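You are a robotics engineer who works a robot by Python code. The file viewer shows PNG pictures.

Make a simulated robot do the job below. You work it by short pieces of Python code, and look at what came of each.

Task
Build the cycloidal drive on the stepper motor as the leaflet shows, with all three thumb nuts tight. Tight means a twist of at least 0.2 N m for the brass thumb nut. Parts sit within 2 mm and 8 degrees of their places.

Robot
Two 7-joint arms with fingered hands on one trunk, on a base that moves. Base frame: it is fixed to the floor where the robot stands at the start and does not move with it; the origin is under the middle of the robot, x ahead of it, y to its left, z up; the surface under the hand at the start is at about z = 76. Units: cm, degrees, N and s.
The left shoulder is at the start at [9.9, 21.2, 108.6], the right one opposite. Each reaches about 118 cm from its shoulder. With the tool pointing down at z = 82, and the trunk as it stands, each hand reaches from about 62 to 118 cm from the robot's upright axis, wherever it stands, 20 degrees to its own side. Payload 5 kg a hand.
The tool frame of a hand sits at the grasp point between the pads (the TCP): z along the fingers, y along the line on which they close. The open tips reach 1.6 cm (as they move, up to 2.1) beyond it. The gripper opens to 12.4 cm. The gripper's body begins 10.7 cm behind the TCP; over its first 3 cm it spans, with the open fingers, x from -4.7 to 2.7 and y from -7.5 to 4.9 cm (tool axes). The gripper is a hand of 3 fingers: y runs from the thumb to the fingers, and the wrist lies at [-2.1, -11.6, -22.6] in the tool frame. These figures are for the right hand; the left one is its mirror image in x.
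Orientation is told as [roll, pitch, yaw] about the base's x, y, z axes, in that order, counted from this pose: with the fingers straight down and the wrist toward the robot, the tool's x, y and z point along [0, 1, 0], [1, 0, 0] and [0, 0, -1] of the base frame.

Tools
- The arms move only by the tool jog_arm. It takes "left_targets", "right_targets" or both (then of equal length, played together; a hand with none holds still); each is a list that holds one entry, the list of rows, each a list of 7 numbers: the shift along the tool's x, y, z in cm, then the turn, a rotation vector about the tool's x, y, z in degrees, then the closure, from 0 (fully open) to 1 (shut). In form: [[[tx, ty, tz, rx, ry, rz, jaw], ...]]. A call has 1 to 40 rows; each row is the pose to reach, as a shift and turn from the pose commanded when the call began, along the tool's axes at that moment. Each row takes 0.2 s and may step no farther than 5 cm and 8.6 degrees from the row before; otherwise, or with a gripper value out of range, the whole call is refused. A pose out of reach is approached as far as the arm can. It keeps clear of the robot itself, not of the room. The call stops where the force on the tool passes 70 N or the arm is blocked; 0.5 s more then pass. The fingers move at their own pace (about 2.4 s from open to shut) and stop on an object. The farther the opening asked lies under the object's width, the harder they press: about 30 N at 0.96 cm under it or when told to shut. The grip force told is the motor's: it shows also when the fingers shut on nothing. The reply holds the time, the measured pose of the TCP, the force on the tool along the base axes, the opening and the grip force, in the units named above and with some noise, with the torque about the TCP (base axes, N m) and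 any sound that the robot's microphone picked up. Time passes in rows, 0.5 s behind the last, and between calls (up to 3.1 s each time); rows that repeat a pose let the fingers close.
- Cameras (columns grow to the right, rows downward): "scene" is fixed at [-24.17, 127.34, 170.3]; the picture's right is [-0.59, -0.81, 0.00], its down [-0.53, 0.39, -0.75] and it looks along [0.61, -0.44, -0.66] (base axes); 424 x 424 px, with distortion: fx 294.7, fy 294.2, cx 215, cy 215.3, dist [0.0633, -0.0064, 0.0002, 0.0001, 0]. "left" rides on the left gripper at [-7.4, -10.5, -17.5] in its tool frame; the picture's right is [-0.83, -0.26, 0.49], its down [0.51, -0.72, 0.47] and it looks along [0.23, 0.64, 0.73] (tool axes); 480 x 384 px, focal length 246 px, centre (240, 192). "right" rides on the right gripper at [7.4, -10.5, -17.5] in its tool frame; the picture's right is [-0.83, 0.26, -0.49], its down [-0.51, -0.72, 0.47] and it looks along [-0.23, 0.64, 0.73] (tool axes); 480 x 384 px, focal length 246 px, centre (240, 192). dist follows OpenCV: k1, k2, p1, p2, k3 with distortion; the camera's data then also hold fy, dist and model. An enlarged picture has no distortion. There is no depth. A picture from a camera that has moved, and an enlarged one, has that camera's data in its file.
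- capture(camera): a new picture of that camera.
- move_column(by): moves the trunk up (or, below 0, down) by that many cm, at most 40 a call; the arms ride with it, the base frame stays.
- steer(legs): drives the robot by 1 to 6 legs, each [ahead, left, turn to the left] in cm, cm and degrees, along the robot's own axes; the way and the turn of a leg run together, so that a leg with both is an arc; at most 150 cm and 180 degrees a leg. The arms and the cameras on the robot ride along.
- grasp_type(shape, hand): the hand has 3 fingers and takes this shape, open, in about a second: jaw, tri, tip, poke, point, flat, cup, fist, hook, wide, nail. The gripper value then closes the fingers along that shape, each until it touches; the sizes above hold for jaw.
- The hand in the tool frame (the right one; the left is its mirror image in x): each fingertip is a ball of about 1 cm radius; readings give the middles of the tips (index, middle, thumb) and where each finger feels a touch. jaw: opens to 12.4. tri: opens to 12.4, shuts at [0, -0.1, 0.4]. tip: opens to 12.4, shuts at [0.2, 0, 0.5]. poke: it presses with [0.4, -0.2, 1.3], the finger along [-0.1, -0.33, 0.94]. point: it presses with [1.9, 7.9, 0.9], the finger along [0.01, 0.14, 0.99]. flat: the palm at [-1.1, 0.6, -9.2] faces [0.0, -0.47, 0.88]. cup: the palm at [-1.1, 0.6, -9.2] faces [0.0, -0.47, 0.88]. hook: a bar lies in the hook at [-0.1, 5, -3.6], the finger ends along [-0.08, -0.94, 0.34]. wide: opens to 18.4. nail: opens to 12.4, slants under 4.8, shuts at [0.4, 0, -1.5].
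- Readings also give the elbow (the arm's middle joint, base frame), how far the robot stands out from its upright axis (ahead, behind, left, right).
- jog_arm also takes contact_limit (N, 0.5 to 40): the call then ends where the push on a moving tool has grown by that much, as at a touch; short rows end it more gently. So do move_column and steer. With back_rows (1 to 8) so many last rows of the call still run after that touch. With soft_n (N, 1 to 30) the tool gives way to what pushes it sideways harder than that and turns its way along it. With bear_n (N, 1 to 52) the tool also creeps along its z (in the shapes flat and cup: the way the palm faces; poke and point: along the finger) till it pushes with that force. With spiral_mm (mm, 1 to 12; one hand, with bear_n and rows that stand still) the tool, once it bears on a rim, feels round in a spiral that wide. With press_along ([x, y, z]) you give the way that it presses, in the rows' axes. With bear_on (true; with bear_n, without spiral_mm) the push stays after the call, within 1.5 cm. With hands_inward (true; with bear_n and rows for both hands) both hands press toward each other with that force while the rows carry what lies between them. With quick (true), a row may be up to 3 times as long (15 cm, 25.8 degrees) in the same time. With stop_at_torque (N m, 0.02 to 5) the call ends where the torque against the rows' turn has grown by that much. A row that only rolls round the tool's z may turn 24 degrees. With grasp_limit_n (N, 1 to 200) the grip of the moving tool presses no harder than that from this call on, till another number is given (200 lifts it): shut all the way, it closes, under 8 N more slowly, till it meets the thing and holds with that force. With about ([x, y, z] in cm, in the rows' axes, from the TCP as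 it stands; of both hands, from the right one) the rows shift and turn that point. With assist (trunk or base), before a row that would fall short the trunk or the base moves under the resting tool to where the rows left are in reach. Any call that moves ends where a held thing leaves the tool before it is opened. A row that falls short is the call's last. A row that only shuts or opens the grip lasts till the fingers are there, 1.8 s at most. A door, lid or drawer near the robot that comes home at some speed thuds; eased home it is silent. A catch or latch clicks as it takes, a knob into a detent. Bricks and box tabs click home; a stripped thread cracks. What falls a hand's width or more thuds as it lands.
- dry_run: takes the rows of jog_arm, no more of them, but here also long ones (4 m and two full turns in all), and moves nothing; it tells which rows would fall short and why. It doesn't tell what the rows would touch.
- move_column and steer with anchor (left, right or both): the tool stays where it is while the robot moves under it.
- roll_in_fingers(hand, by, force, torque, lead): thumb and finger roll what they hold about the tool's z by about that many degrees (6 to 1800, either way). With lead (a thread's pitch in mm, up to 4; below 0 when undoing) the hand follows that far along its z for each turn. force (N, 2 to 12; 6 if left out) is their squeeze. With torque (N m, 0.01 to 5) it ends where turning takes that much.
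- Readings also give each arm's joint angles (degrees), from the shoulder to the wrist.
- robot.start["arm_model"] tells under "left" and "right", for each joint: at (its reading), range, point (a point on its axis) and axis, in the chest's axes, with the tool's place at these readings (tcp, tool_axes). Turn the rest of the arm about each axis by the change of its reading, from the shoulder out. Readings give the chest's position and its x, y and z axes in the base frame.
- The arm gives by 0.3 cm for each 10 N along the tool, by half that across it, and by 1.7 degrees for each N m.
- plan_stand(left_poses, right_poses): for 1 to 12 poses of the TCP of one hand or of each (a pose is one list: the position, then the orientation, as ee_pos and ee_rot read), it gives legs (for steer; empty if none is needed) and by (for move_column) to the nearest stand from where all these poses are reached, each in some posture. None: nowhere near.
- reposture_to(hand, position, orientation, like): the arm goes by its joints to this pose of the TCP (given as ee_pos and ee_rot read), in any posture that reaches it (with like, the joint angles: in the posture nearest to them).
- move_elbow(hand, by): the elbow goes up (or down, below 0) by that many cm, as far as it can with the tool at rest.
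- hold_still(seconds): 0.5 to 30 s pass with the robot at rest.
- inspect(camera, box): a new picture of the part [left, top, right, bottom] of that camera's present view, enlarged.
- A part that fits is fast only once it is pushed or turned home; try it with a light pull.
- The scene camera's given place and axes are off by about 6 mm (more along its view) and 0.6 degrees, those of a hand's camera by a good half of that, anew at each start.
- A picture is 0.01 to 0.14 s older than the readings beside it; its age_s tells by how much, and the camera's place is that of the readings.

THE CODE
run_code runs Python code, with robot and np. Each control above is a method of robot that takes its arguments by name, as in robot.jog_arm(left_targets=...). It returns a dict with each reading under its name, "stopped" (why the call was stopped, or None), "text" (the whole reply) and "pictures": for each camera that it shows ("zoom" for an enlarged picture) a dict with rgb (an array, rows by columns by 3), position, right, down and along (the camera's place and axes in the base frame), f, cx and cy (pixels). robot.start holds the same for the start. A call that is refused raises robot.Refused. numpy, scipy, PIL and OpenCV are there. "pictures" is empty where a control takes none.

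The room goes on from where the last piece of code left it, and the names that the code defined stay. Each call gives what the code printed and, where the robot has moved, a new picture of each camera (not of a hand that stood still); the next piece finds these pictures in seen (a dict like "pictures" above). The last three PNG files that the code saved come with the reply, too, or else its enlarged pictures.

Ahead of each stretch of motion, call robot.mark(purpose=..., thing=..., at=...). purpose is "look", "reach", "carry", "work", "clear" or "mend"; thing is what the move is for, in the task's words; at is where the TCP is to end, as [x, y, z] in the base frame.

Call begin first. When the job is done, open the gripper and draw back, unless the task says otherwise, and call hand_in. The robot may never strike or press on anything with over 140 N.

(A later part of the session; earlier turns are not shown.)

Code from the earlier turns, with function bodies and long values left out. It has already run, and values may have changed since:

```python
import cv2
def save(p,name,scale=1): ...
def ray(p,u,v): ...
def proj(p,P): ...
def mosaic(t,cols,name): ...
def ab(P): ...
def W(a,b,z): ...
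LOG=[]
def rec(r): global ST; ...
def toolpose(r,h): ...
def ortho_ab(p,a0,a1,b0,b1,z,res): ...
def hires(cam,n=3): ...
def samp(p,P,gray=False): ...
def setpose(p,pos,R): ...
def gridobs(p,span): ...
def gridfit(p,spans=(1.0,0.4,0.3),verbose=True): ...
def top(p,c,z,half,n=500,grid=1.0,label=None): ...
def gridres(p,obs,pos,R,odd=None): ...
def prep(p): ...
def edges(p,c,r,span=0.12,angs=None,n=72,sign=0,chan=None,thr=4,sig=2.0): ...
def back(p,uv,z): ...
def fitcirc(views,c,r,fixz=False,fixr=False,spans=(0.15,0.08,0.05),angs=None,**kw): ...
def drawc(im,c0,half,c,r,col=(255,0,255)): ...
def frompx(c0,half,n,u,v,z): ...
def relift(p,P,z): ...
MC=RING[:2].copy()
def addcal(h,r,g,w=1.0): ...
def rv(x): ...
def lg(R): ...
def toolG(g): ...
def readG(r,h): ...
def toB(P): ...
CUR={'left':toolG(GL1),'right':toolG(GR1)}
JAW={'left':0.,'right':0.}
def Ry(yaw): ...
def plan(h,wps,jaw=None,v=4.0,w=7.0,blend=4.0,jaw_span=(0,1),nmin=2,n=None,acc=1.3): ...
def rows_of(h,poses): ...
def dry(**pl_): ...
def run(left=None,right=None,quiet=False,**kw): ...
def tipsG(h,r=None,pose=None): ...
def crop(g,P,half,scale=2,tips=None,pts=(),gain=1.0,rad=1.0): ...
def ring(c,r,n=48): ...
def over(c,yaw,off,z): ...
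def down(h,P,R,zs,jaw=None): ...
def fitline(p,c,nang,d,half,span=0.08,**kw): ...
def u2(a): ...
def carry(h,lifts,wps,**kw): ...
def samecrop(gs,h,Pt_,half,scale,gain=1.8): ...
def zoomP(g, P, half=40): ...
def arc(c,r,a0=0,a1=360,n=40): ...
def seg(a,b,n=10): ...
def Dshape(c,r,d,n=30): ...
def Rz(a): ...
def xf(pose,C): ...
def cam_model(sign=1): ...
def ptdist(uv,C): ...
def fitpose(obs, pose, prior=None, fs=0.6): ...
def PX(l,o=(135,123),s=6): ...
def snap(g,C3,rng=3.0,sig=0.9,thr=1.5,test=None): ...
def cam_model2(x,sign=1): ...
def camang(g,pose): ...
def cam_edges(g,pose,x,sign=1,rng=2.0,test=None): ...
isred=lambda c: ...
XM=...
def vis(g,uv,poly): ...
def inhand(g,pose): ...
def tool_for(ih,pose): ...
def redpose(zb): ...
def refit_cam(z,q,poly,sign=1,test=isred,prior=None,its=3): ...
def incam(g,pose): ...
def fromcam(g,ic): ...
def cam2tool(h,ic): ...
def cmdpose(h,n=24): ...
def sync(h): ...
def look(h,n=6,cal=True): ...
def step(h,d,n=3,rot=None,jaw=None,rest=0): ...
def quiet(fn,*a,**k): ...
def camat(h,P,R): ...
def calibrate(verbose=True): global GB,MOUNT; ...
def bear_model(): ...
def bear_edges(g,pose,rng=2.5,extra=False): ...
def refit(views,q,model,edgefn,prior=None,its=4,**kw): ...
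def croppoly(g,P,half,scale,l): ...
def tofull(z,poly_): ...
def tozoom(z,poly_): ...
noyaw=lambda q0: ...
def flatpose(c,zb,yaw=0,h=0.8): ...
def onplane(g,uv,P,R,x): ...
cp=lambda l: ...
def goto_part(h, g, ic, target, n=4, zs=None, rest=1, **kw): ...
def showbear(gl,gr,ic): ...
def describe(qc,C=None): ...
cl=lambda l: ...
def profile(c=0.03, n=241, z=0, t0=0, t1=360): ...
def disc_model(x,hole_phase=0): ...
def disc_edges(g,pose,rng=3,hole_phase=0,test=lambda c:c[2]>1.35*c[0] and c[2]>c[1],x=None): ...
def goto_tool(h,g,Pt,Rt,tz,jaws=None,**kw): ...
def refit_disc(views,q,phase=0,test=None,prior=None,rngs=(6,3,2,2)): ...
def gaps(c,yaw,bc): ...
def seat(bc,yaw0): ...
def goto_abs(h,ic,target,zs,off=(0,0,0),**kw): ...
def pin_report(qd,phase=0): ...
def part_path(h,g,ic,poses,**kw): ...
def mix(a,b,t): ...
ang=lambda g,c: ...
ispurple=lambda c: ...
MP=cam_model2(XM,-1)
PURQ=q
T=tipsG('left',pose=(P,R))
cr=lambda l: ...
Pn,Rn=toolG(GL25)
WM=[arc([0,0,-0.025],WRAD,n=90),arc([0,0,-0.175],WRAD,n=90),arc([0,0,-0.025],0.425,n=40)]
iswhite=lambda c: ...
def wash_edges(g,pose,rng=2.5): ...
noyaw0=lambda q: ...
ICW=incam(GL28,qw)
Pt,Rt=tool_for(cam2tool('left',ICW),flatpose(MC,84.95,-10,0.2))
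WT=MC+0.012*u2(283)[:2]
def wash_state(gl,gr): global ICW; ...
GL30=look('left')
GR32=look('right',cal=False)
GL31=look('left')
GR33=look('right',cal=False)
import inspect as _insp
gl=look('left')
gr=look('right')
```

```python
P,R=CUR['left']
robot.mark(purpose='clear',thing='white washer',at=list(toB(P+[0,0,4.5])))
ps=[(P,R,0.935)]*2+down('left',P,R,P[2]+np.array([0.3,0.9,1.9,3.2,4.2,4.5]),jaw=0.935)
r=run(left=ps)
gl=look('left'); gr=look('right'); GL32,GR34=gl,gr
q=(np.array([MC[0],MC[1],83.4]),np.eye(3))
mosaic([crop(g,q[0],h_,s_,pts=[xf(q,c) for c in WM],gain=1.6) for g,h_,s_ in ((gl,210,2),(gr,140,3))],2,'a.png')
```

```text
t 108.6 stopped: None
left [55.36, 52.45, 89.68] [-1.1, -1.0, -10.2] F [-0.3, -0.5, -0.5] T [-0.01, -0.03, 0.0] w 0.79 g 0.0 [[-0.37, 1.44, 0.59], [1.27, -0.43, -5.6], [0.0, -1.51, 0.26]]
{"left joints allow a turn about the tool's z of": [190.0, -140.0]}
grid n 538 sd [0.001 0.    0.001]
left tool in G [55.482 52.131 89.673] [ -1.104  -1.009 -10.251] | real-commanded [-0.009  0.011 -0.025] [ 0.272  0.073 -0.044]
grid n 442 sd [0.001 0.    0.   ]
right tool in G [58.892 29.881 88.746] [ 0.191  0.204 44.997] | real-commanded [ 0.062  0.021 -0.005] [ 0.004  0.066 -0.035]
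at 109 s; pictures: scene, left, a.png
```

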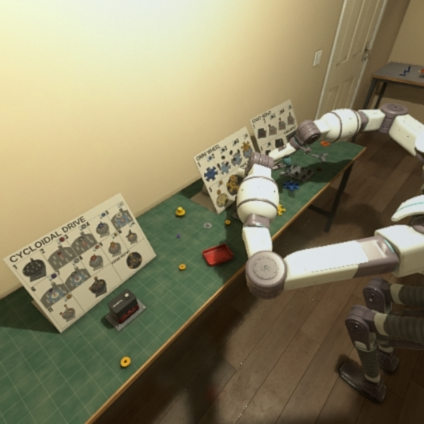

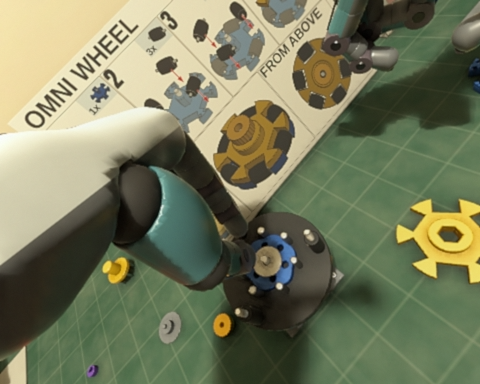

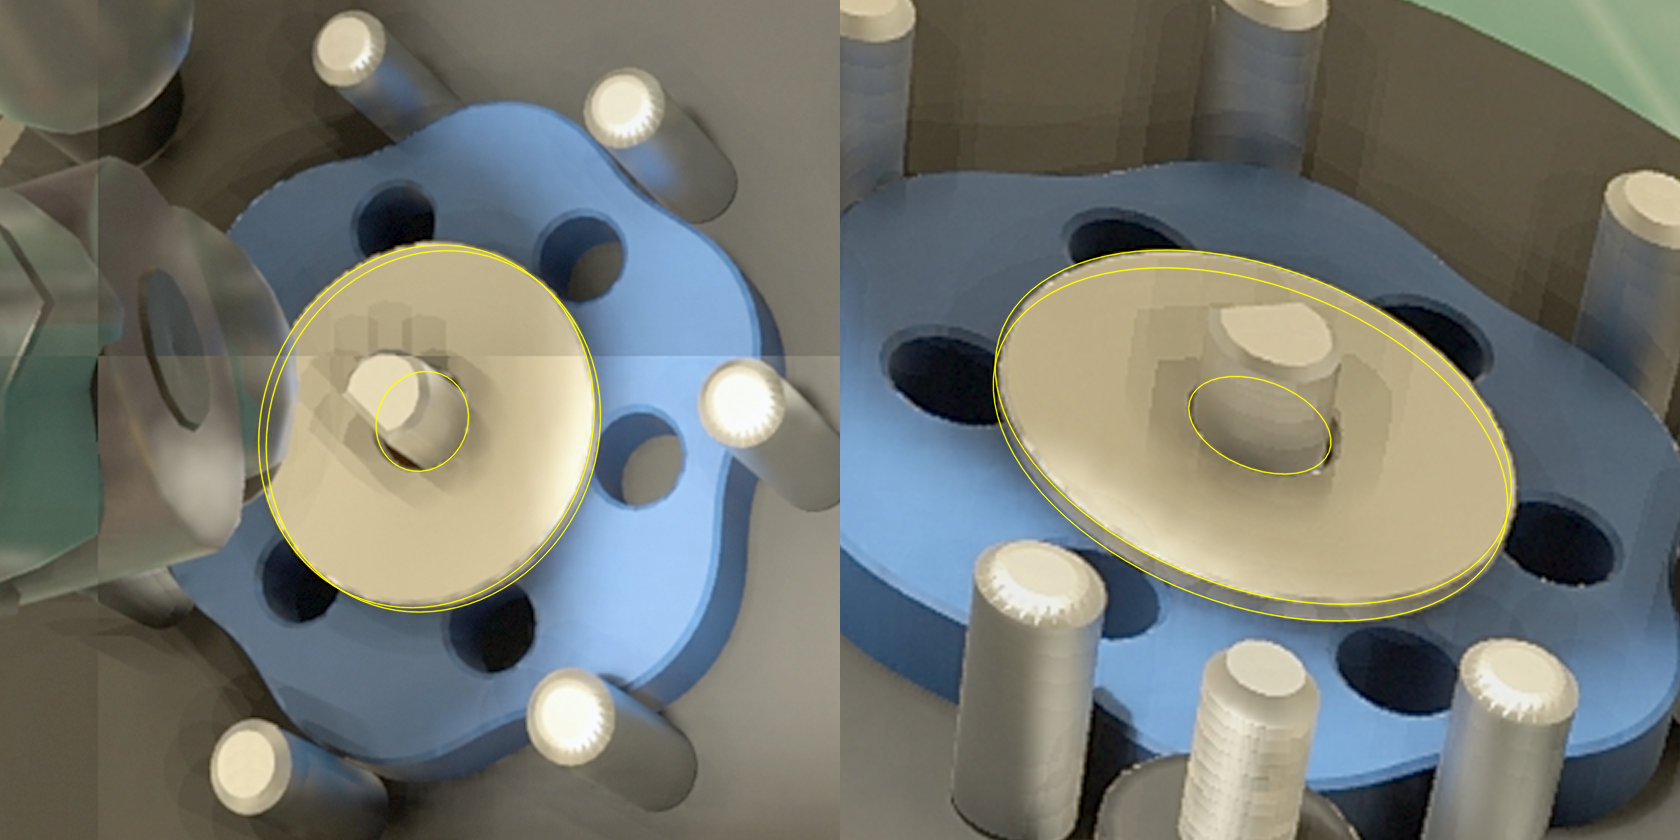

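```python
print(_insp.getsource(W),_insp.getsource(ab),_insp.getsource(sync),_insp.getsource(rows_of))
for nm,P in dict(pur=PURQ[0],MC=np.r_[MC,76],hub=[73.5,77,76],nutA=[45,93.3,76],nutB=[55.3,62.15,76],nutC=[60.2,-9.8,76],b2=[76.35,2.15,76],od=[78.6,-37.9,76],sp=[68.7,-22.2,76]).items(): print(nm,ab(np.array(P)))
YP=55.6
Pp=over(PURQ[0],YP,(-0.33,-0.2),78.2)
ps=plan('left',[([57.5,68,89.7],20),(Pp+[0,0,4],YP),(Pp,YP)],jaw=0.78,v=4.5)
dry(left=ps)
```

```text
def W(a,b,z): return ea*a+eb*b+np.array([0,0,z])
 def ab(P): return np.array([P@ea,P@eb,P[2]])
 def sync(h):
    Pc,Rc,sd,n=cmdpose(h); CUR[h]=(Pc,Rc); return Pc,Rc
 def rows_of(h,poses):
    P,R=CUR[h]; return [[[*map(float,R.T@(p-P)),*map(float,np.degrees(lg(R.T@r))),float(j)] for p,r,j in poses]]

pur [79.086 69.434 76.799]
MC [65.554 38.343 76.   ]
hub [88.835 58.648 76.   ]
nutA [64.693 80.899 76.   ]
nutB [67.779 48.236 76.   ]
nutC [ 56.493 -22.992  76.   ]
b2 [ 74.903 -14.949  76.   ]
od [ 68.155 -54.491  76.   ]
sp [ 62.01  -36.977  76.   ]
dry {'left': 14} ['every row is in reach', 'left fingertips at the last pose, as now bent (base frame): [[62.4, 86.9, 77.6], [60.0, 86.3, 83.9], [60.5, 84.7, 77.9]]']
at 109 s; pictures: scene
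```

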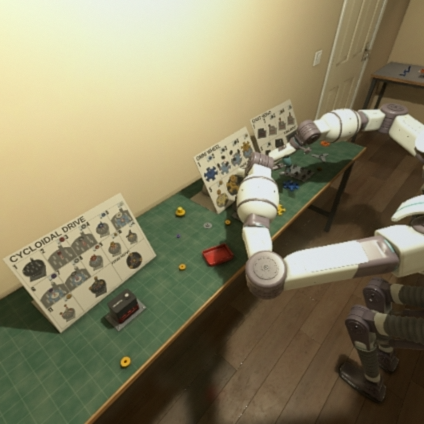

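```python
robot.mark(purpose='reach',thing='purple cam',at=list(toB(Pp-[0,0,2.2])))
rec(robot.grasp_type(shape='nail',hand='left')); JAW['left']=0; sync('left')
ps=plan('left',[([57.5,68,89.7],20),(Pp+[0,0,4],YP),(Pp,YP)],jaw=0.78,v=4.5,jaw_span=(0,0.85))
r=run(left=ps)
gl=look('left'); GL33=gl
z=zoomP(gl,PURQ[0]); q=refit_cam(z,PURQ,None,-1,ispurple,prior=lambda q:np.r_[(q[0][2]-76.8)*100,q[1][:2,2]*200]) if False else PURQ
mosaic([crop(gl,PURQ[0],300,1.4,pts=[xf(PURQ,c) for c in MP],gain=1.5),crop(gl,PURQ[0],100,4.2,pts=[xf(PURQ,c) for c in MP],gain=1.5)],2,'a.png')
```

```text
t 113.2 stopped: None
left [61.29, 86.03, 78.21] [0.2, 0.0, 55.7] F [0.5, 0.1, 0.4] T [0.01, -0.01, -0.01] w 2.85 g 0.1 [[-0.41, 2.28, -1.4], [1.27, -0.43, -5.6], [-0.31, -2.62, -1.71]]
{"left joints allow a turn about the tool's z of": [130.0, -100.0]}
grid n 378 sd [0. 0. 0.]
left tool in G [61.371 85.641 78.244] [ 0.204  0.032 55.564] | real-commanded [-0.105 -0.037  0.014] [ 0.128  0.227 -0.022]
at 113 s; pictures: scene, left, a.png
```

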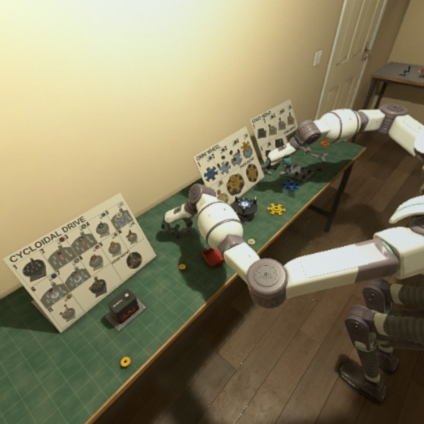

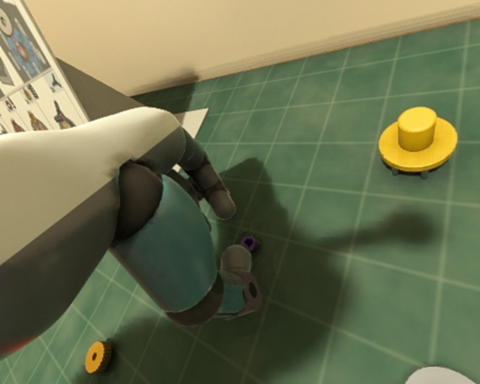

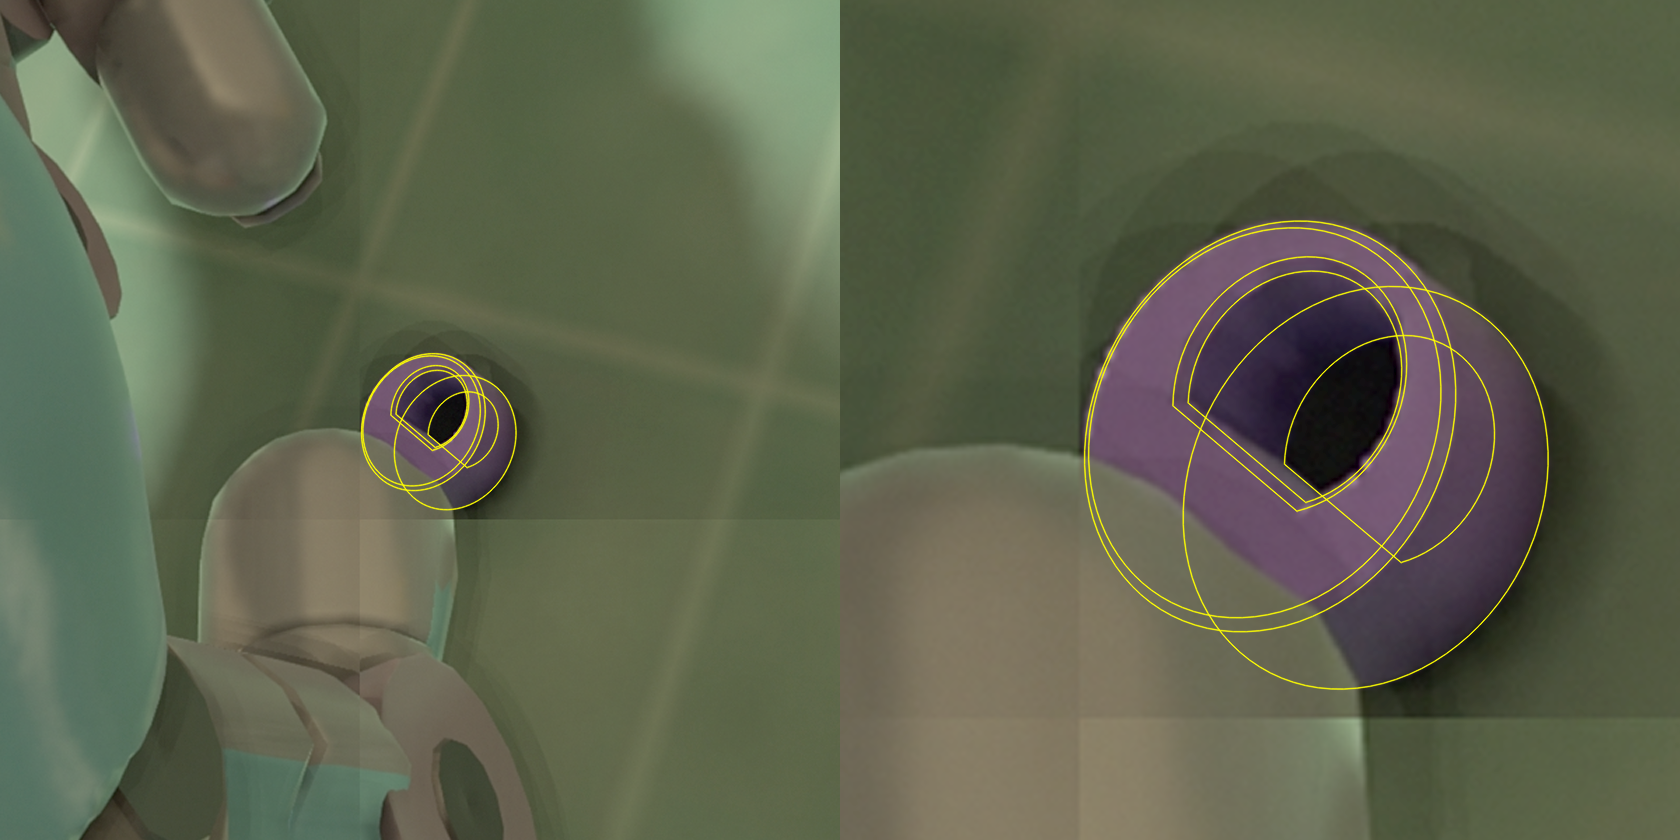

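```python
z=zoomP(gl,PURQ[0])
q=refit_cam(z,PURQ,None,-1,ispurple,prior=lambda q:np.r_[(q[0][2]-76.8)*100,q[1][:2,2]*200]); PURQ2=q
Pt=over(q[0],YP,(-0.33,-0.2),76.0)
r=goto_tool('left',gl,Pt,Ry(YP),[0.35,0.7,0.92,1,1],contact_limit=4)
gl=look('left'); GL34=gl
Pn,Rn=toolG(gl); print('cam in tool',Rn.T@(q[0]-Pn))
mosaic([crop(gl,PURQ[0],300,1.4,pts=[xf(q,c) for c in MP[:3]],gain=1.5),crop(gl,PURQ[0],140,3,pts=[xf(q,c) for c in MP[:3]],gain=1.5)],2,'a.png')
```

```text
Traceback (most recent call last):
  File "code92", line 2, in <module>
    q=refit_cam(z,PURQ,None,-1,ispurple,prior=lambda q:np.r_[(q[0][2]-76.8)*100,q[1][:2,2]*200]); PURQ2=q
  File "code30", line 14, in refit_cam
    obs=[(z,M[k],uv[vis(z,uv,poly)]) for k,uv in cam_edges(z,q,XM,sign,test=test) if len(uv)]; obs=[o for o in obs if len(o[2])]
                    ~~~^^^^^^^^^^^
  File "code29", line 37, in vis
    def vis(g,uv,poly): return np.array([cv2.pointPolygonTest(poly.astype(np.float32),(float(u),float(v)),False)>0 for u,v in uv],bool)
                                                              ^^^^^^^^^^^
AttributeError: 'NoneType' object has no attribute 'astype'
at 113 s; pictures: 4553_zoom.png
```

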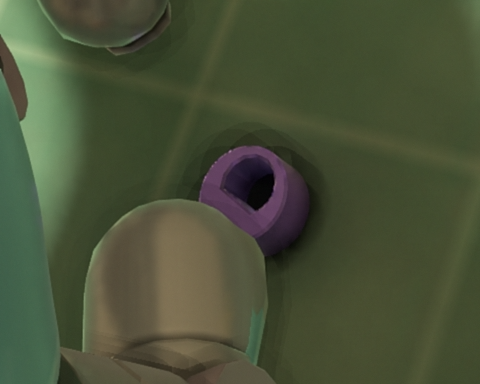

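```python
def refit_pur(views,q,prior=None,rngs=(3,2,2)):
    import io,contextlib
    for rng_ in rngs:
        obs=[]
        for z,ex in views:
            for k,uv in cam_edges(z,q,XM,-1,rng_,ispurple):
                if len(uv) and ex is not None:
                    for e in ex: 
                        if len(uv): uv=uv[~vis(z,uv,np.array(e))]
                if len(uv): obs.append((z,MP[k],uv))
        with contextlib.redirect_stdout(io.StringIO()) as b: q=fitpose(obs,q,prior,fs=0.4)
    print(sum(len(o[2]) for o in obs),b.getvalue().strip()); return q,obs
def showobs(z,q,obs,model,half=70,scale=6,gain=1.6):
    im=crop(z,q[0],half,scale,pts=[xf(q,c) for c in model],gain=gain); u,v=proj(z,q[0])[0]; x0=int(u-half);y0=int(v-half)
    for zz,C,uv in obs:
        if zz is z:
            for p in uv: cv2.circle(im,tuple(((p-[x0,y0])*scale-.5).round().astype(int).tolist()),2,(0,255,255),-1)
    return im
ex=[[(80,240),(130,195),(205,195),(242,218),(270,250),(270,380),(80,380)]]
q,obs=refit_pur([(z,ex)],PURQ,lambda q:np.r_[(q[0][2]-76.8)*100,q[1][:2,2]*200]); PURQ2=q
save(showobs(z,q,obs,MP),'a.png')
```

```text
138 pose [61.592 85.342 76.799] rpy [ -0.   -0.  171.9] axis [-0.    -0.001  1.   ] sd px 0.22 +- [0.001 0.002 0.003] [0.  0.1 0.3]
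at 113 s; pictures: a.png
```

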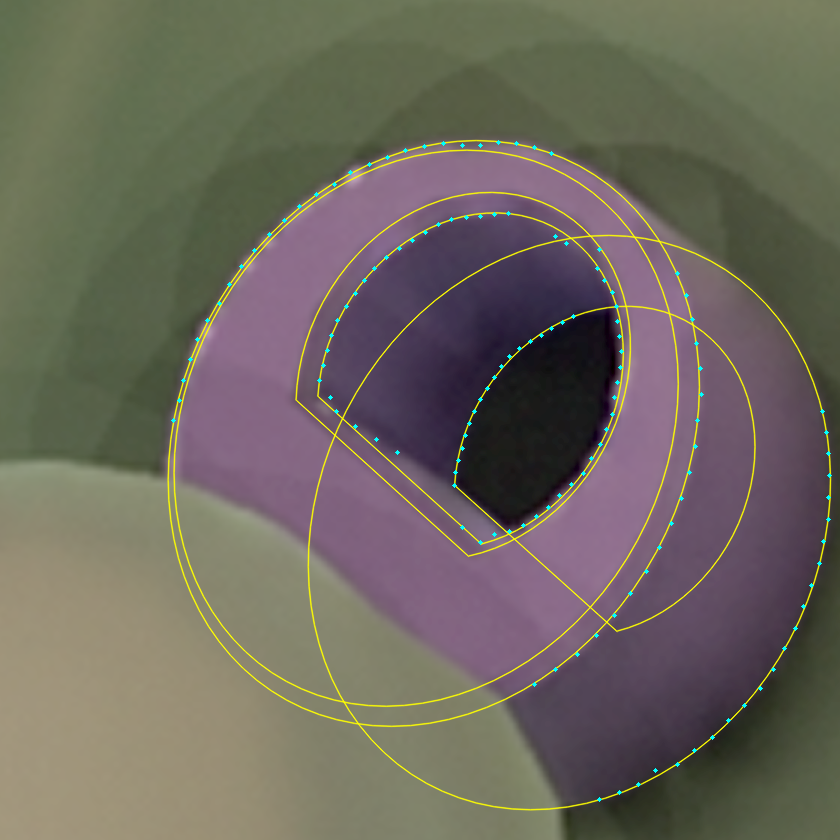

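```python
Pt=over(q[0],YP,(-0.33,-0.2),75.98)
r=goto_tool('left',gl,Pt,Ry(YP),[0.35,0.7,0.92,1,1],contact_limit=4)
gl=look('left'); GL34=gl
Pn,Rn=toolG(gl); print('cam in tool',Rn.T@(q[0]-Pn))
mosaic([crop(gl,PURQ[0],300,1.4,pts=[xf(q,c) for c in MP[:3]],gain=1.5),crop(gl,PURQ[0],140,3,pts=[xf(q,c) for c in MP[:3]],gain=1.5)],2,'a.png')
```

```text
shift [ 0.062  0.052 -2.264] turn [-0.089 -0.186  0.036]
t 114.5 stopped: None
left [61.4, 86.05, 75.8] [-0.3, 0.1, 55.7] F [0.0, -0.7, 0.0] T [-0.03, -0.04, 0.0] w 2.81 g 0.0 [[-0.4, 2.35, -1.59], [1.27, -0.43, -5.6], [-0.32, -2.44, -1.69]]
{"left joints allow a turn about the tool's z of": [130.0, -100.0]}
grid n 338 sd [0. 0. 0.]
left tool in G [61.501 85.642 75.863] [-0.317  0.056 55.543] | real-commanded [-0.039 -0.078 -0.051] [-0.096 -0.031 -0.072]
cam in tool [-0.25  -0.197 -0.935]
at 115 s; pictures: scene, left, a.png
```

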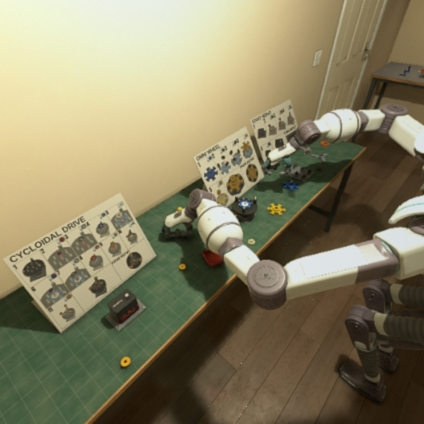

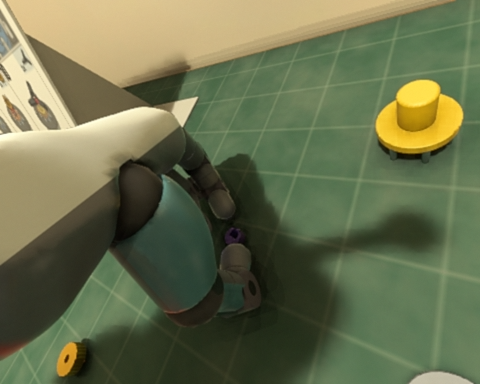

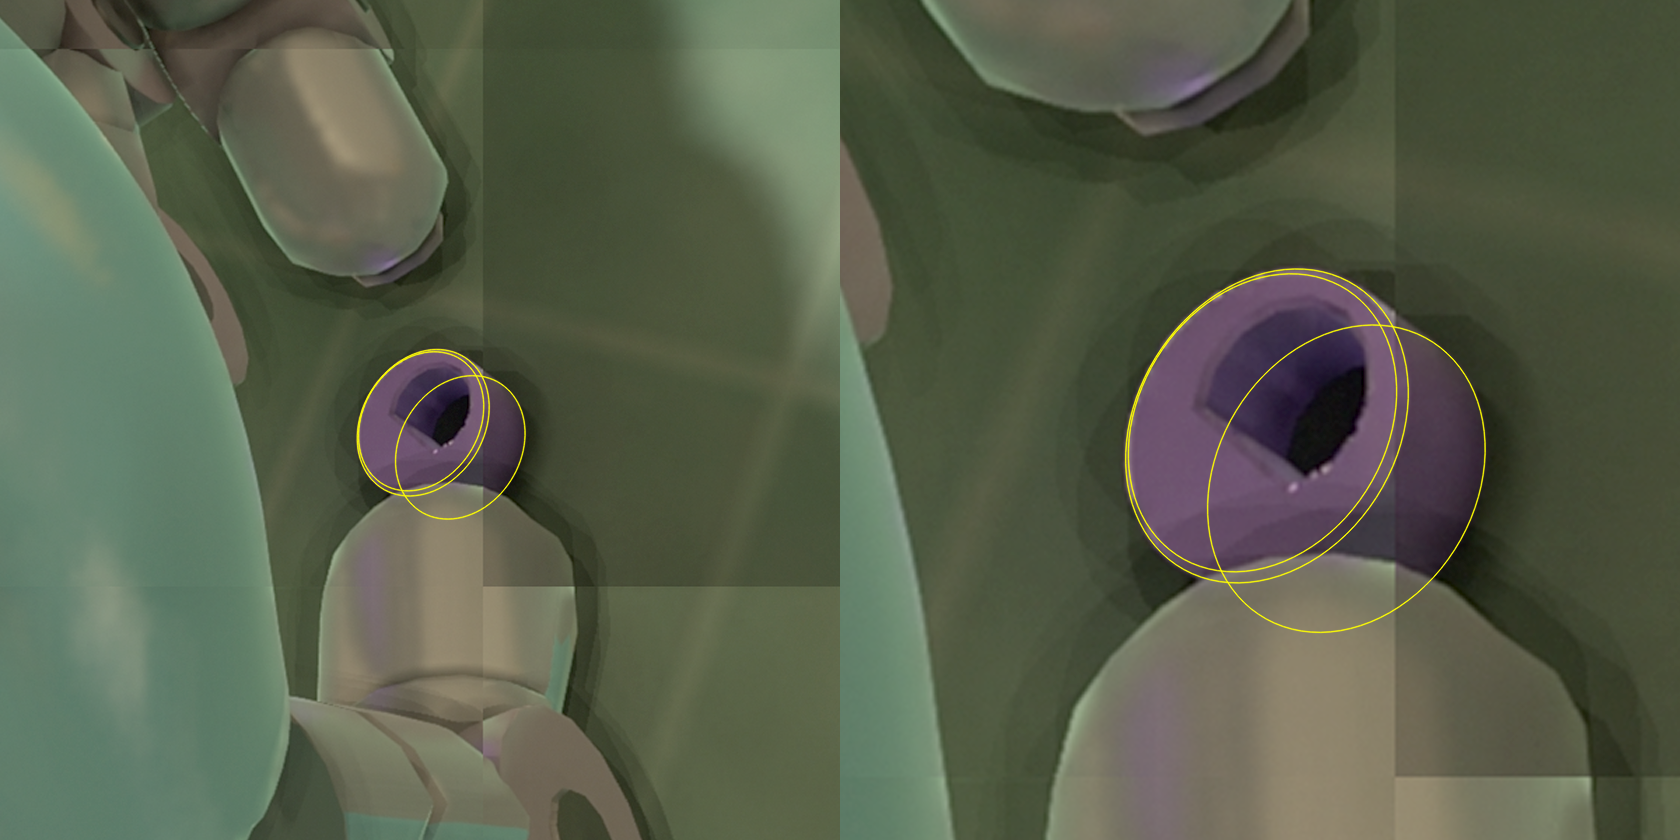

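```python
Pt=over(q[0],YP,(-0.33,-0.2),75.97); P,R=CUR['left']; P2=P+(Pt-Pn)*[0.8,0.8,0.8]
r=run(left=[(P2,R,0.78),(P2,R,1),(P2,R,1)],grasp_limit_n=5)
gl=look('left'); GL35=gl
z=zoomP(gl,q[0]); save(crop(z,q[0],140,3,pts=[xf(q,c) for c in MP],gain=1.5),'a.png'); print(proj(z,q[0])); print(ST['left_touch'])
```

```text
t 116.8 stopped: None
left [61.31, 86.06, 75.95] [-0.3, 0.0, 55.7] F [-0.4, 0.1, 0.8] T [-0.03, -0.02, -0.02] w 0.45 g 5.4 [[-0.63, 1.1, -1.37], [1.26, -0.47, -6.62], [-0.31, -1.52, -1.59]]
{'left_mean force': [-0.3, 0.26, 0.72], 'left_touch': [[-0.75, 0.43, -0.56], None, [-0.79, -1.04, -0.66]], 'right_mean force': [-0.02, 0.07, 0.06], "left joints allow a turn about the tool's z of": [130.0, -100.0]}
grid n 341 sd [0. 0. 0.]
left tool in G [61.416 85.692 76.002] [-0.327  0.027 55.548] | real-commanded [-0.035 -0.041  0.007] [-0.151 -0.029 -0.051]
[[242.506 192.599]]
[[-0.75, 0.43, -0.56], None, [-0.79, -1.04, -0.66]]
at 117 s; pictures: scene, left, a.png
```

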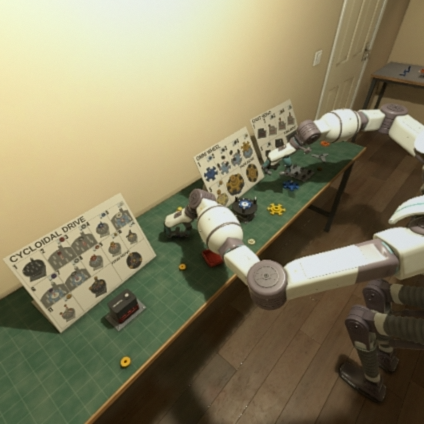

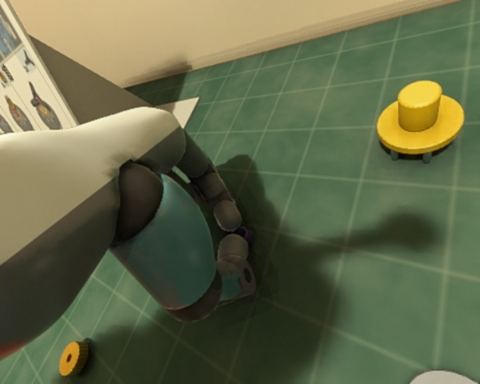

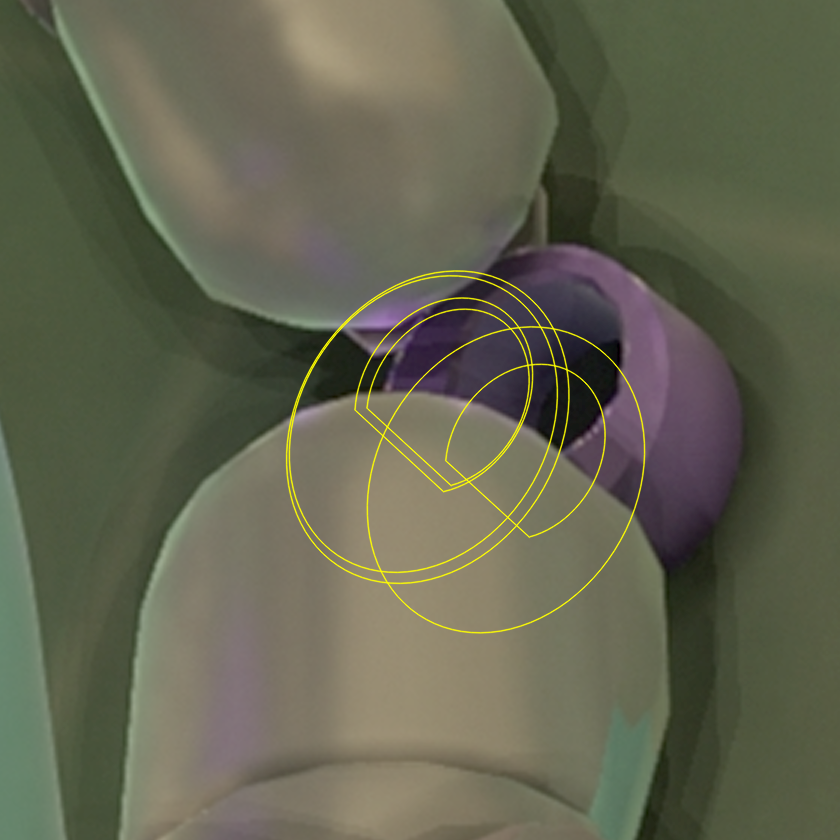

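```python
for r_ in LOG:
    if r_.get('left_shape')=='nail' and r_.get('left_touch') and r_['left_touch'][0] is not None and r_['left_gripper_force']>2 and r_['left_width']<0.8: print(r_['time'],r_['left_touch'],r_['left_width'],r_['left_gripper_force'],r_['left_fingertips'])
Pn,Rn=toolG(gl); c=Pn+Rn@np.array([-0.77,-0.3,0]); q0=(np.r_[c[:2],76.8],q[1])
u,v=proj(z,q[0])[0]; o=np.array([int(u-140),int(v-140)])
EXT=[np.array([(130,700),(140,590),(200,475),(300,405),(380,385),(465,390),(560,435),(640,505),(675,570),(675,840),(130,840)])/3+o,
     np.array([(150,200),(215,305),(340,335),(385,360),(420,330),(500,275),(555,245),(565,100),(400,0)])/3+o]
q1,obs=refit_pur([(z,EXT)],q0,lambda q:np.r_[(q[0][2]-76.8)*10,q[1][:2,2]*10],rngs=(8,5,3,2,2))
print('in tool',Rn.T@(q1[0]-Pn)); save(showobs(z,q1,obs,MP),'a.png')
```

```text
116.8 [[-0.75, 0.43, -0.56], None, [-0.79, -1.04, -0.66]] 0.45 5.4 [[-0.63, 1.1, -1.37], [1.26, -0.47, -6.62], [-0.31, -1.52, -1.59]]
96 pose [61.915 84.952 76.82 ] rpy [   0.1   -0.5 -179. ] axis [0.009 0.002 1.   ] sd px 0.32 +- [0.002 0.014 0.021] [0.1 0.2 0.7]
in tool [-0.835 -0.329 -0.813]
at 117 s; pictures: a.png
```

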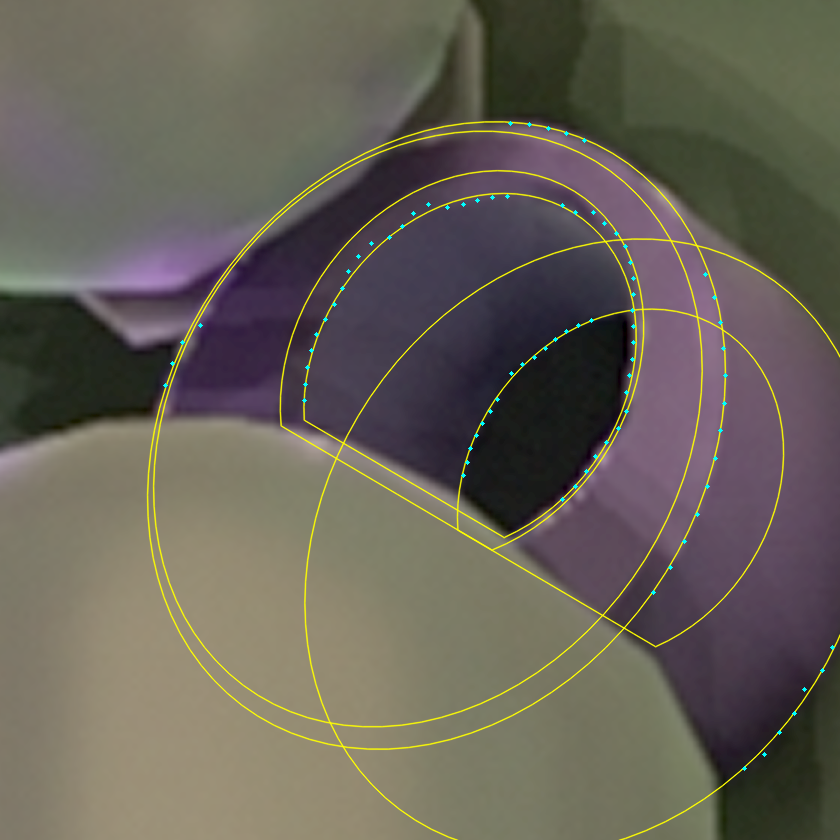

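```python
for r_ in LOG:
    for h in ('left','right'):
        if r_.get(h+'_shape')=='nail' and r_.get(h+'_touch') and r_[h+'_touch'][0] is not None and r_[h+'_gripper_force']>2: print(h,r_['time'],r_[h+'_touch'],r_[h+'_width'],r_[h+'_gripper_force'],r_[h+'_fingertips'])
gr=look('right',cal=False)
z2=zoomP(gl,q1[0]); save(crop(z2,q1[0],140,3,pts=[xf(q1,c) for c in MP],gain=1.5),'a.png')
```

```text
right 14.5 [[0.17, 0.47, -0.85], None, [0.25, -0.91, -1.2]] 0.75 6.2 [[0.63, 1.26, -1.4], [-1.29, -0.4, -6.78], [0.24, -1.69, -1.7]]
right 18.8 [[0.27, 0.46, -0.68], None, [0.16, -0.98, -0.73]] 0.67 2.7 [[0.63, 1.26, -1.4], [-1.23, -0.41, -6.69], [0.29, -1.64, -1.64]]
right 20.0 [[0.32, 0.55, -0.66], None, [0.23, -0.97, -0.66]] 0.67 2.6 [[0.63, 1.26, -1.4], [-1.14, -0.46, -6.63], [0.29, -1.64, -1.64]]
right 20.8 [[0.29, 0.48, -0.69], None, [0.13, -1.02, -0.69]] 0.67 3.0 [[0.63, 1.26, -1.4], [-1.14, -0.46, -6.63], [0.29, -1.64, -1.64]]
right 22.3 [[0.28, 0.59, -0.64], None, [0.27, -1.03, -0.67]] 0.67 4.3 [[0.63, 1.26, -1.4], [-1.14, -0.46, -6.63], [0.29, -1.64, -1.64]]
right 23.7 [[0.41, 0.48, -0.61], None, [0.34, -1.0, -0.75]] 0.68 5.7 [[0.63, 1.26, -1.4], [-1.32, -0.23, -6.96], [0.4, -1.68, -1.6]]
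right 25.2 [[0.28, 0.38, -0.67], None, [0.23, -1.1, -0.65]] 0.7 5.7 [[0.61, 1.23, -1.48], [-1.32, -0.23, -6.96], [0.4, -1.68, -1.6]]
right 27.2 [[0.34, 0.45, -0.62], [-2.1, 3.8, -3.17], [0.25, -0.97, -0.62]] 0.7 6.0 [[0.61, 1.08, -1.48], [-1.29, -0.25, -7.09], [0.29, -1.69, -1.61]]
left 50.1 [[-0.33, 0.92, -0.56], None, [-0.26, -1.38, -0.64]] 1.39 5.3 [[-0.6, 1.68, -1.36], [1.32, -0.45, -6.35], [-0.31, -2.11, -1.57]]
left 55.1 [[-0.27, 0.89, -0.64], None, [-0.25, -1.4, -0.57]] 1.38 5.2 [[-0.61, 1.49, -1.44], [1.29, -0.41, -6.91], [-0.31, -2.11, -1.57]]
left 56.8 [[-0.29, 0.96, -0.59], None, [-0.19, -1.39, -0.63]] 1.38 5.1 [[-0.61, 1.49, -1.44], [1.29, -0.41, -6.91], [-0.31, -2.11, -1.57]]
left 58.0 [[-0.29, 1.13, -0.53], None, [-0.24, -1.42, -0.61]] 1.38 5.0 [[-0.61, 1.49, -1.44], [1.29, -0.41, -6.91], [-0.31, -2.11, -1.57]]
left 77.2 [[0.24, 2.65, -0.65], None, [0.02, -2.57, -0.51]] 4.25 5.8 [[-0.36, 3.16, -1.46], [1.34, -0.38, -6.37], [-0.27, -3.42, -1.5]]
left 78.3 [[0.34, 2.61, -0.54], None, [0.21, -2.58, -0.47]] 4.23 6.6 [[-0.36, 3.16, -1.46], [1.3, -0.37, -7.04], [-0.36, -3.44, -1.62]]
left 82.8 [[0.27, 2.56, -0.42], None, [0.18, -2.61, -0.54]] 4.23 5.7 [[-0.36, 3.16, -1.46], [1.3, -0.37, -7.04], [-0.32, -3.24, -1.6]]
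left 84.2 [[0.32, 2.56, -0.54], None, [0.19, -2.61, -0.48]] 4.23 5.4 [[-0.36, 3.16, -1.46], [1.3, -0.37, -7.04], [-0.32, -3.24, -1.6]]
left 85.9 [[0.18, 2.58, -0.58], None, [0.11, -2.72, -0.58]] 4.28 6.5 [[-0.36, 3.16, -1.46], [1.3, -0.37, -7.04], [-0.32, -3.24, -1.6]]
left 87.8 [[0.04, 2.79, -0.58], None, [0.15, -2.69, -0.58]] 4.29 6.1 [[-0.36, 3.16, -1.46], [1.3, -0.37, -7.04], [-0.32, -3.24, -1.6]]
left 116.8 [[-0.75, 0.43, -0.56], None, [-0.79, -1.04, -0.66]] 0.45 5.4 [[-0.63, 1.1, -1.37], [1.26, -0.47, -6.62], [-0.31, -1.52, -1.59]]
grid n 537 sd [0.001 0.    0.   ]
right tool in G [58.891 29.879 88.76 ] [ 0.188  0.195 44.986] | real-commanded [0.045 0.025 0.011] [-0.007  0.079 -0.019]
at 117 s; pictures: scene, a.png
```

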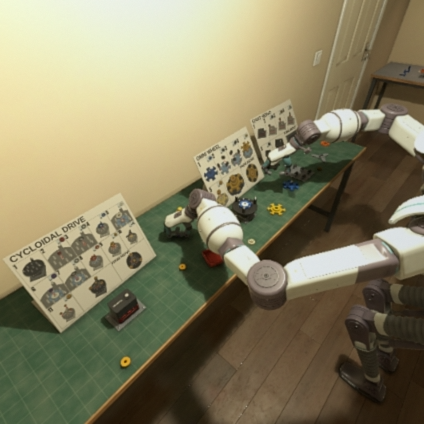

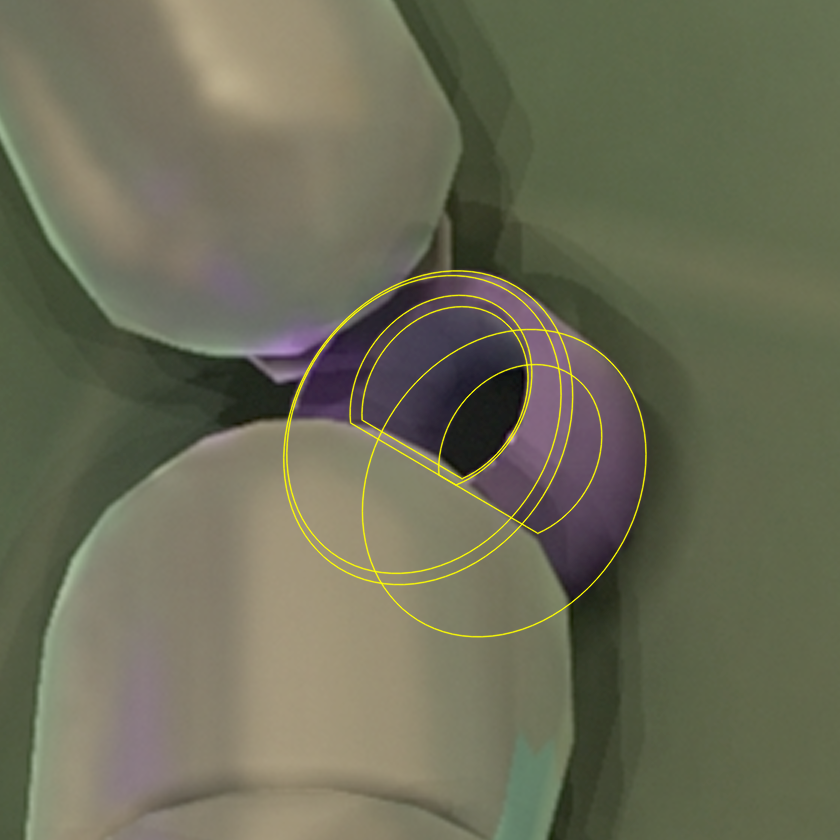

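```python
def totool(g,uv,zt):
    Pn,Rn=toolG(g); X=back(g,uv,Pn[2]-zt) if False else None
    d=ray(g,uv); d=np.array(d).reshape(-1,3); o=Rn.T@(g['position']-Pn); d=d@Rn
    return o+d*((zt-o[2])/d[:,2])[:,None]
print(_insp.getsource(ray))
def cropuv(g,P,half,scale,pts):
    u,v=proj(g,P)[0]; return np.array(pts)/scale+[int(u-half),int(v-half)]
print('before',totool(GL34,cropuv(GL34,PURQ[0],140,3,[(1143-840,134),(1305-840,38),(1118-840,110)]),-0.58).round(2))
print('after',totool(z2,cropuv(z2,q1[0],140,3,[(278,381),(452,255),(250,356)]),-0.58).round(2))
Pn,Rn=toolG(GL35)
T=tipsG('left',pose=(Pn,Rn))
mosaic([crop(GL34,PURQ[0],200,2.1,gain=1.8),crop(GL35,PURQ[0],200,2.1,gain=1.8,tips=T[[0,2]],rad=0.9)],2,'a.png')
```

```text
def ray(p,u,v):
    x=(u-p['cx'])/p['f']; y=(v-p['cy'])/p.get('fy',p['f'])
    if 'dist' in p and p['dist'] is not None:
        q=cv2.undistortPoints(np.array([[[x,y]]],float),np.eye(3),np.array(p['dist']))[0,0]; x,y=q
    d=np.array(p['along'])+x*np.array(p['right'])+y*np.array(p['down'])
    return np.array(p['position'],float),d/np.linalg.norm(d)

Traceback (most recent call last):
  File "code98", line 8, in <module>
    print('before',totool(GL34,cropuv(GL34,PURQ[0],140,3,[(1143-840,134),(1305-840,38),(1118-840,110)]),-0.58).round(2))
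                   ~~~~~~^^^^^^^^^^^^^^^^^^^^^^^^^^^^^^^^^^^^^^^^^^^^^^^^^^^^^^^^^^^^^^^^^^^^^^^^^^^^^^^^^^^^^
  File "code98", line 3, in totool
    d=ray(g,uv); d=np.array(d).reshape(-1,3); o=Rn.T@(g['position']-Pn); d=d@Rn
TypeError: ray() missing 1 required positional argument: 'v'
at 117 s; pictures: none, as the robot has not moved
```

```python
def totool(g,uv,zt,gt=None):
    Pn,Rn=toolG(g if gt is None else gt); o=Rn.T@(g['position']-Pn); d=np.array([ray(g,u,v)[1] for u,v in uv])@Rn
    return o+d*((zt-o[2])/d[:,2])[:,None]
print('before',totool(GL34,cropuv(GL34,PURQ[0],140,3,[(1143-840,134),(1305-840,38),(1118-840,110)]),-0.58).round(2))
print('after',totool(z2,cropuv(z2,q1[0],140,3,[(278,381),(452,255),(250,356)]),-0.58,GL35).round(2))
Pn,Rn=toolG(GL35)
T=tipsG('left',pose=(Pn,Rn))
mosaic([crop(GL34,PURQ[0],200,2.1,gain=1.8),crop(GL35,PURQ[0],200,2.1,gain=1.8,tips=T[[0,2]],rad=0.9)],2,'a.png')
```

```text
before [[ 0.06  1.77 -0.58]
 [-0.88  1.77 -0.58]
 [ 0.16  1.97 -0.58]]
after [[-0.13  0.39 -0.58]
 [-1.14  0.51 -0.58]
 [-0.03  0.59 -0.58]]
at 117 s; pictures: a.png
```

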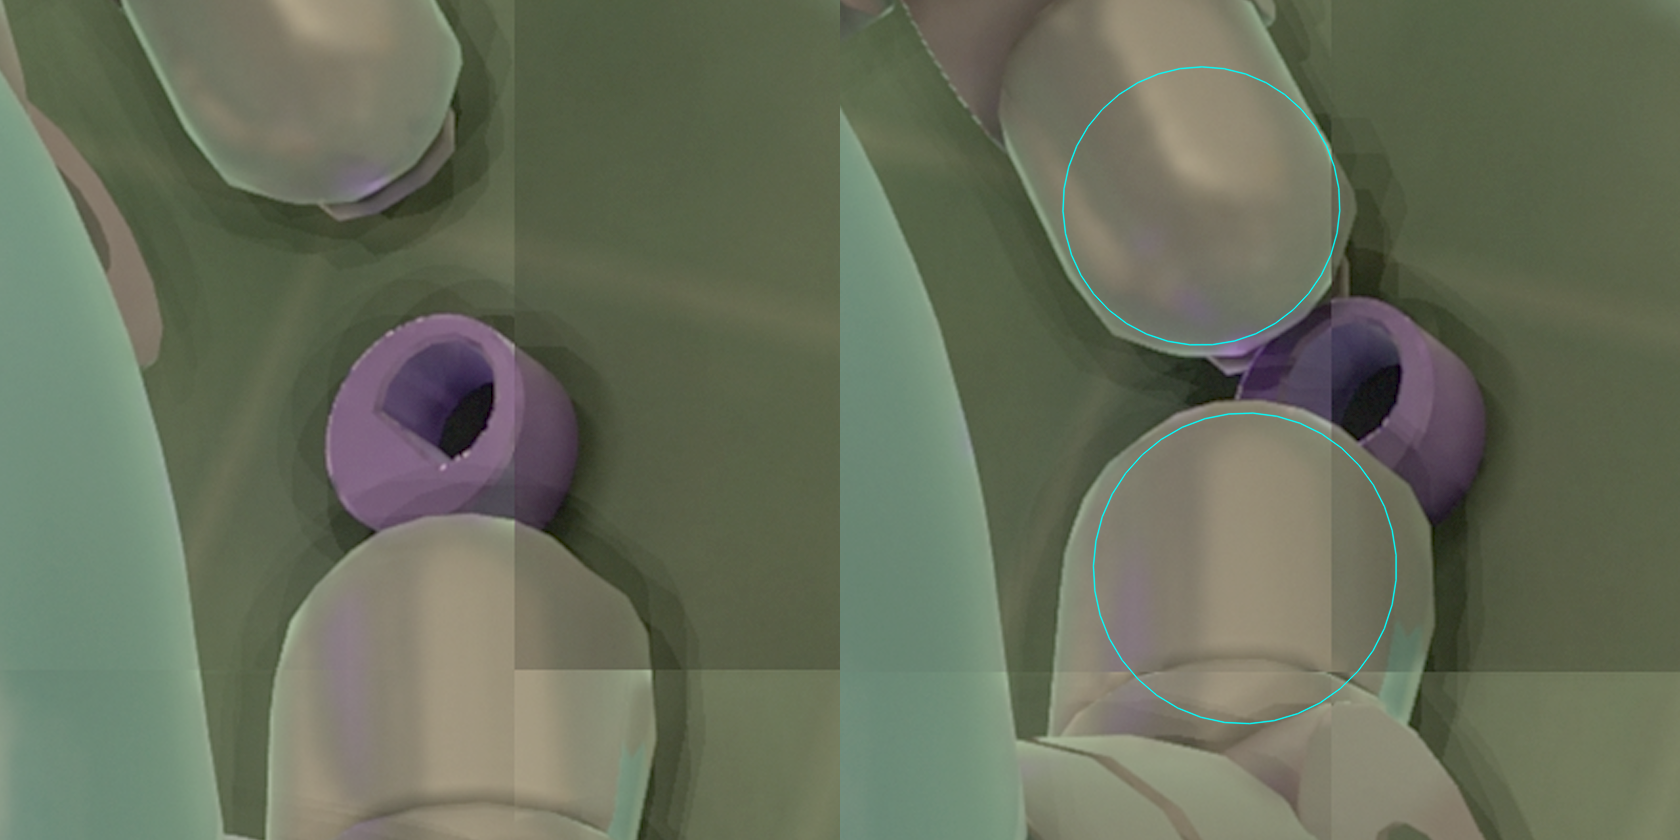

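```python
ic0=incam(z,q1)
r=rec(robot.hold_still(seconds=2.0)); print(r['left_touch'],r['left_width'],r['left_gripper_force'])
gl=look('left'); z=zoomP(gl,q[0]); 
q2,obs=refit_pur([(z,EXT)],q1,lambda q:np.r_[(q[0][2]-76.82)*30,q[1][:2,2]*10],rngs=(8,5,3,2,2))
Pn,Rn=toolG(gl); print('in tool',Rn.T@(q2[0]-Pn)); save(showobs(z,q2,obs,MP),'a.png')
```

```text
[[-0.73, 0.41, -0.58], None, [-0.81, -1.0, -0.61]] 0.45 5.0
grid n 342 sd [0. 0. 0.]
left tool in G [61.422 85.691 76.004] [-0.324  0.039 55.552] | real-commanded [-0.053 -0.058 -0.003] [-0.124 -0.034 -0.066]
96 pose [61.913 84.953 76.819] rpy [   0.1   -0.3 -180. ] axis [0.006 0.002 1.   ] sd px 0.29 +- [0.001 0.006 0.009] [0.1 0.2 0.6]
in tool [-0.827 -0.331 -0.81 ]
at 119 s; pictures: scene, a.png
```

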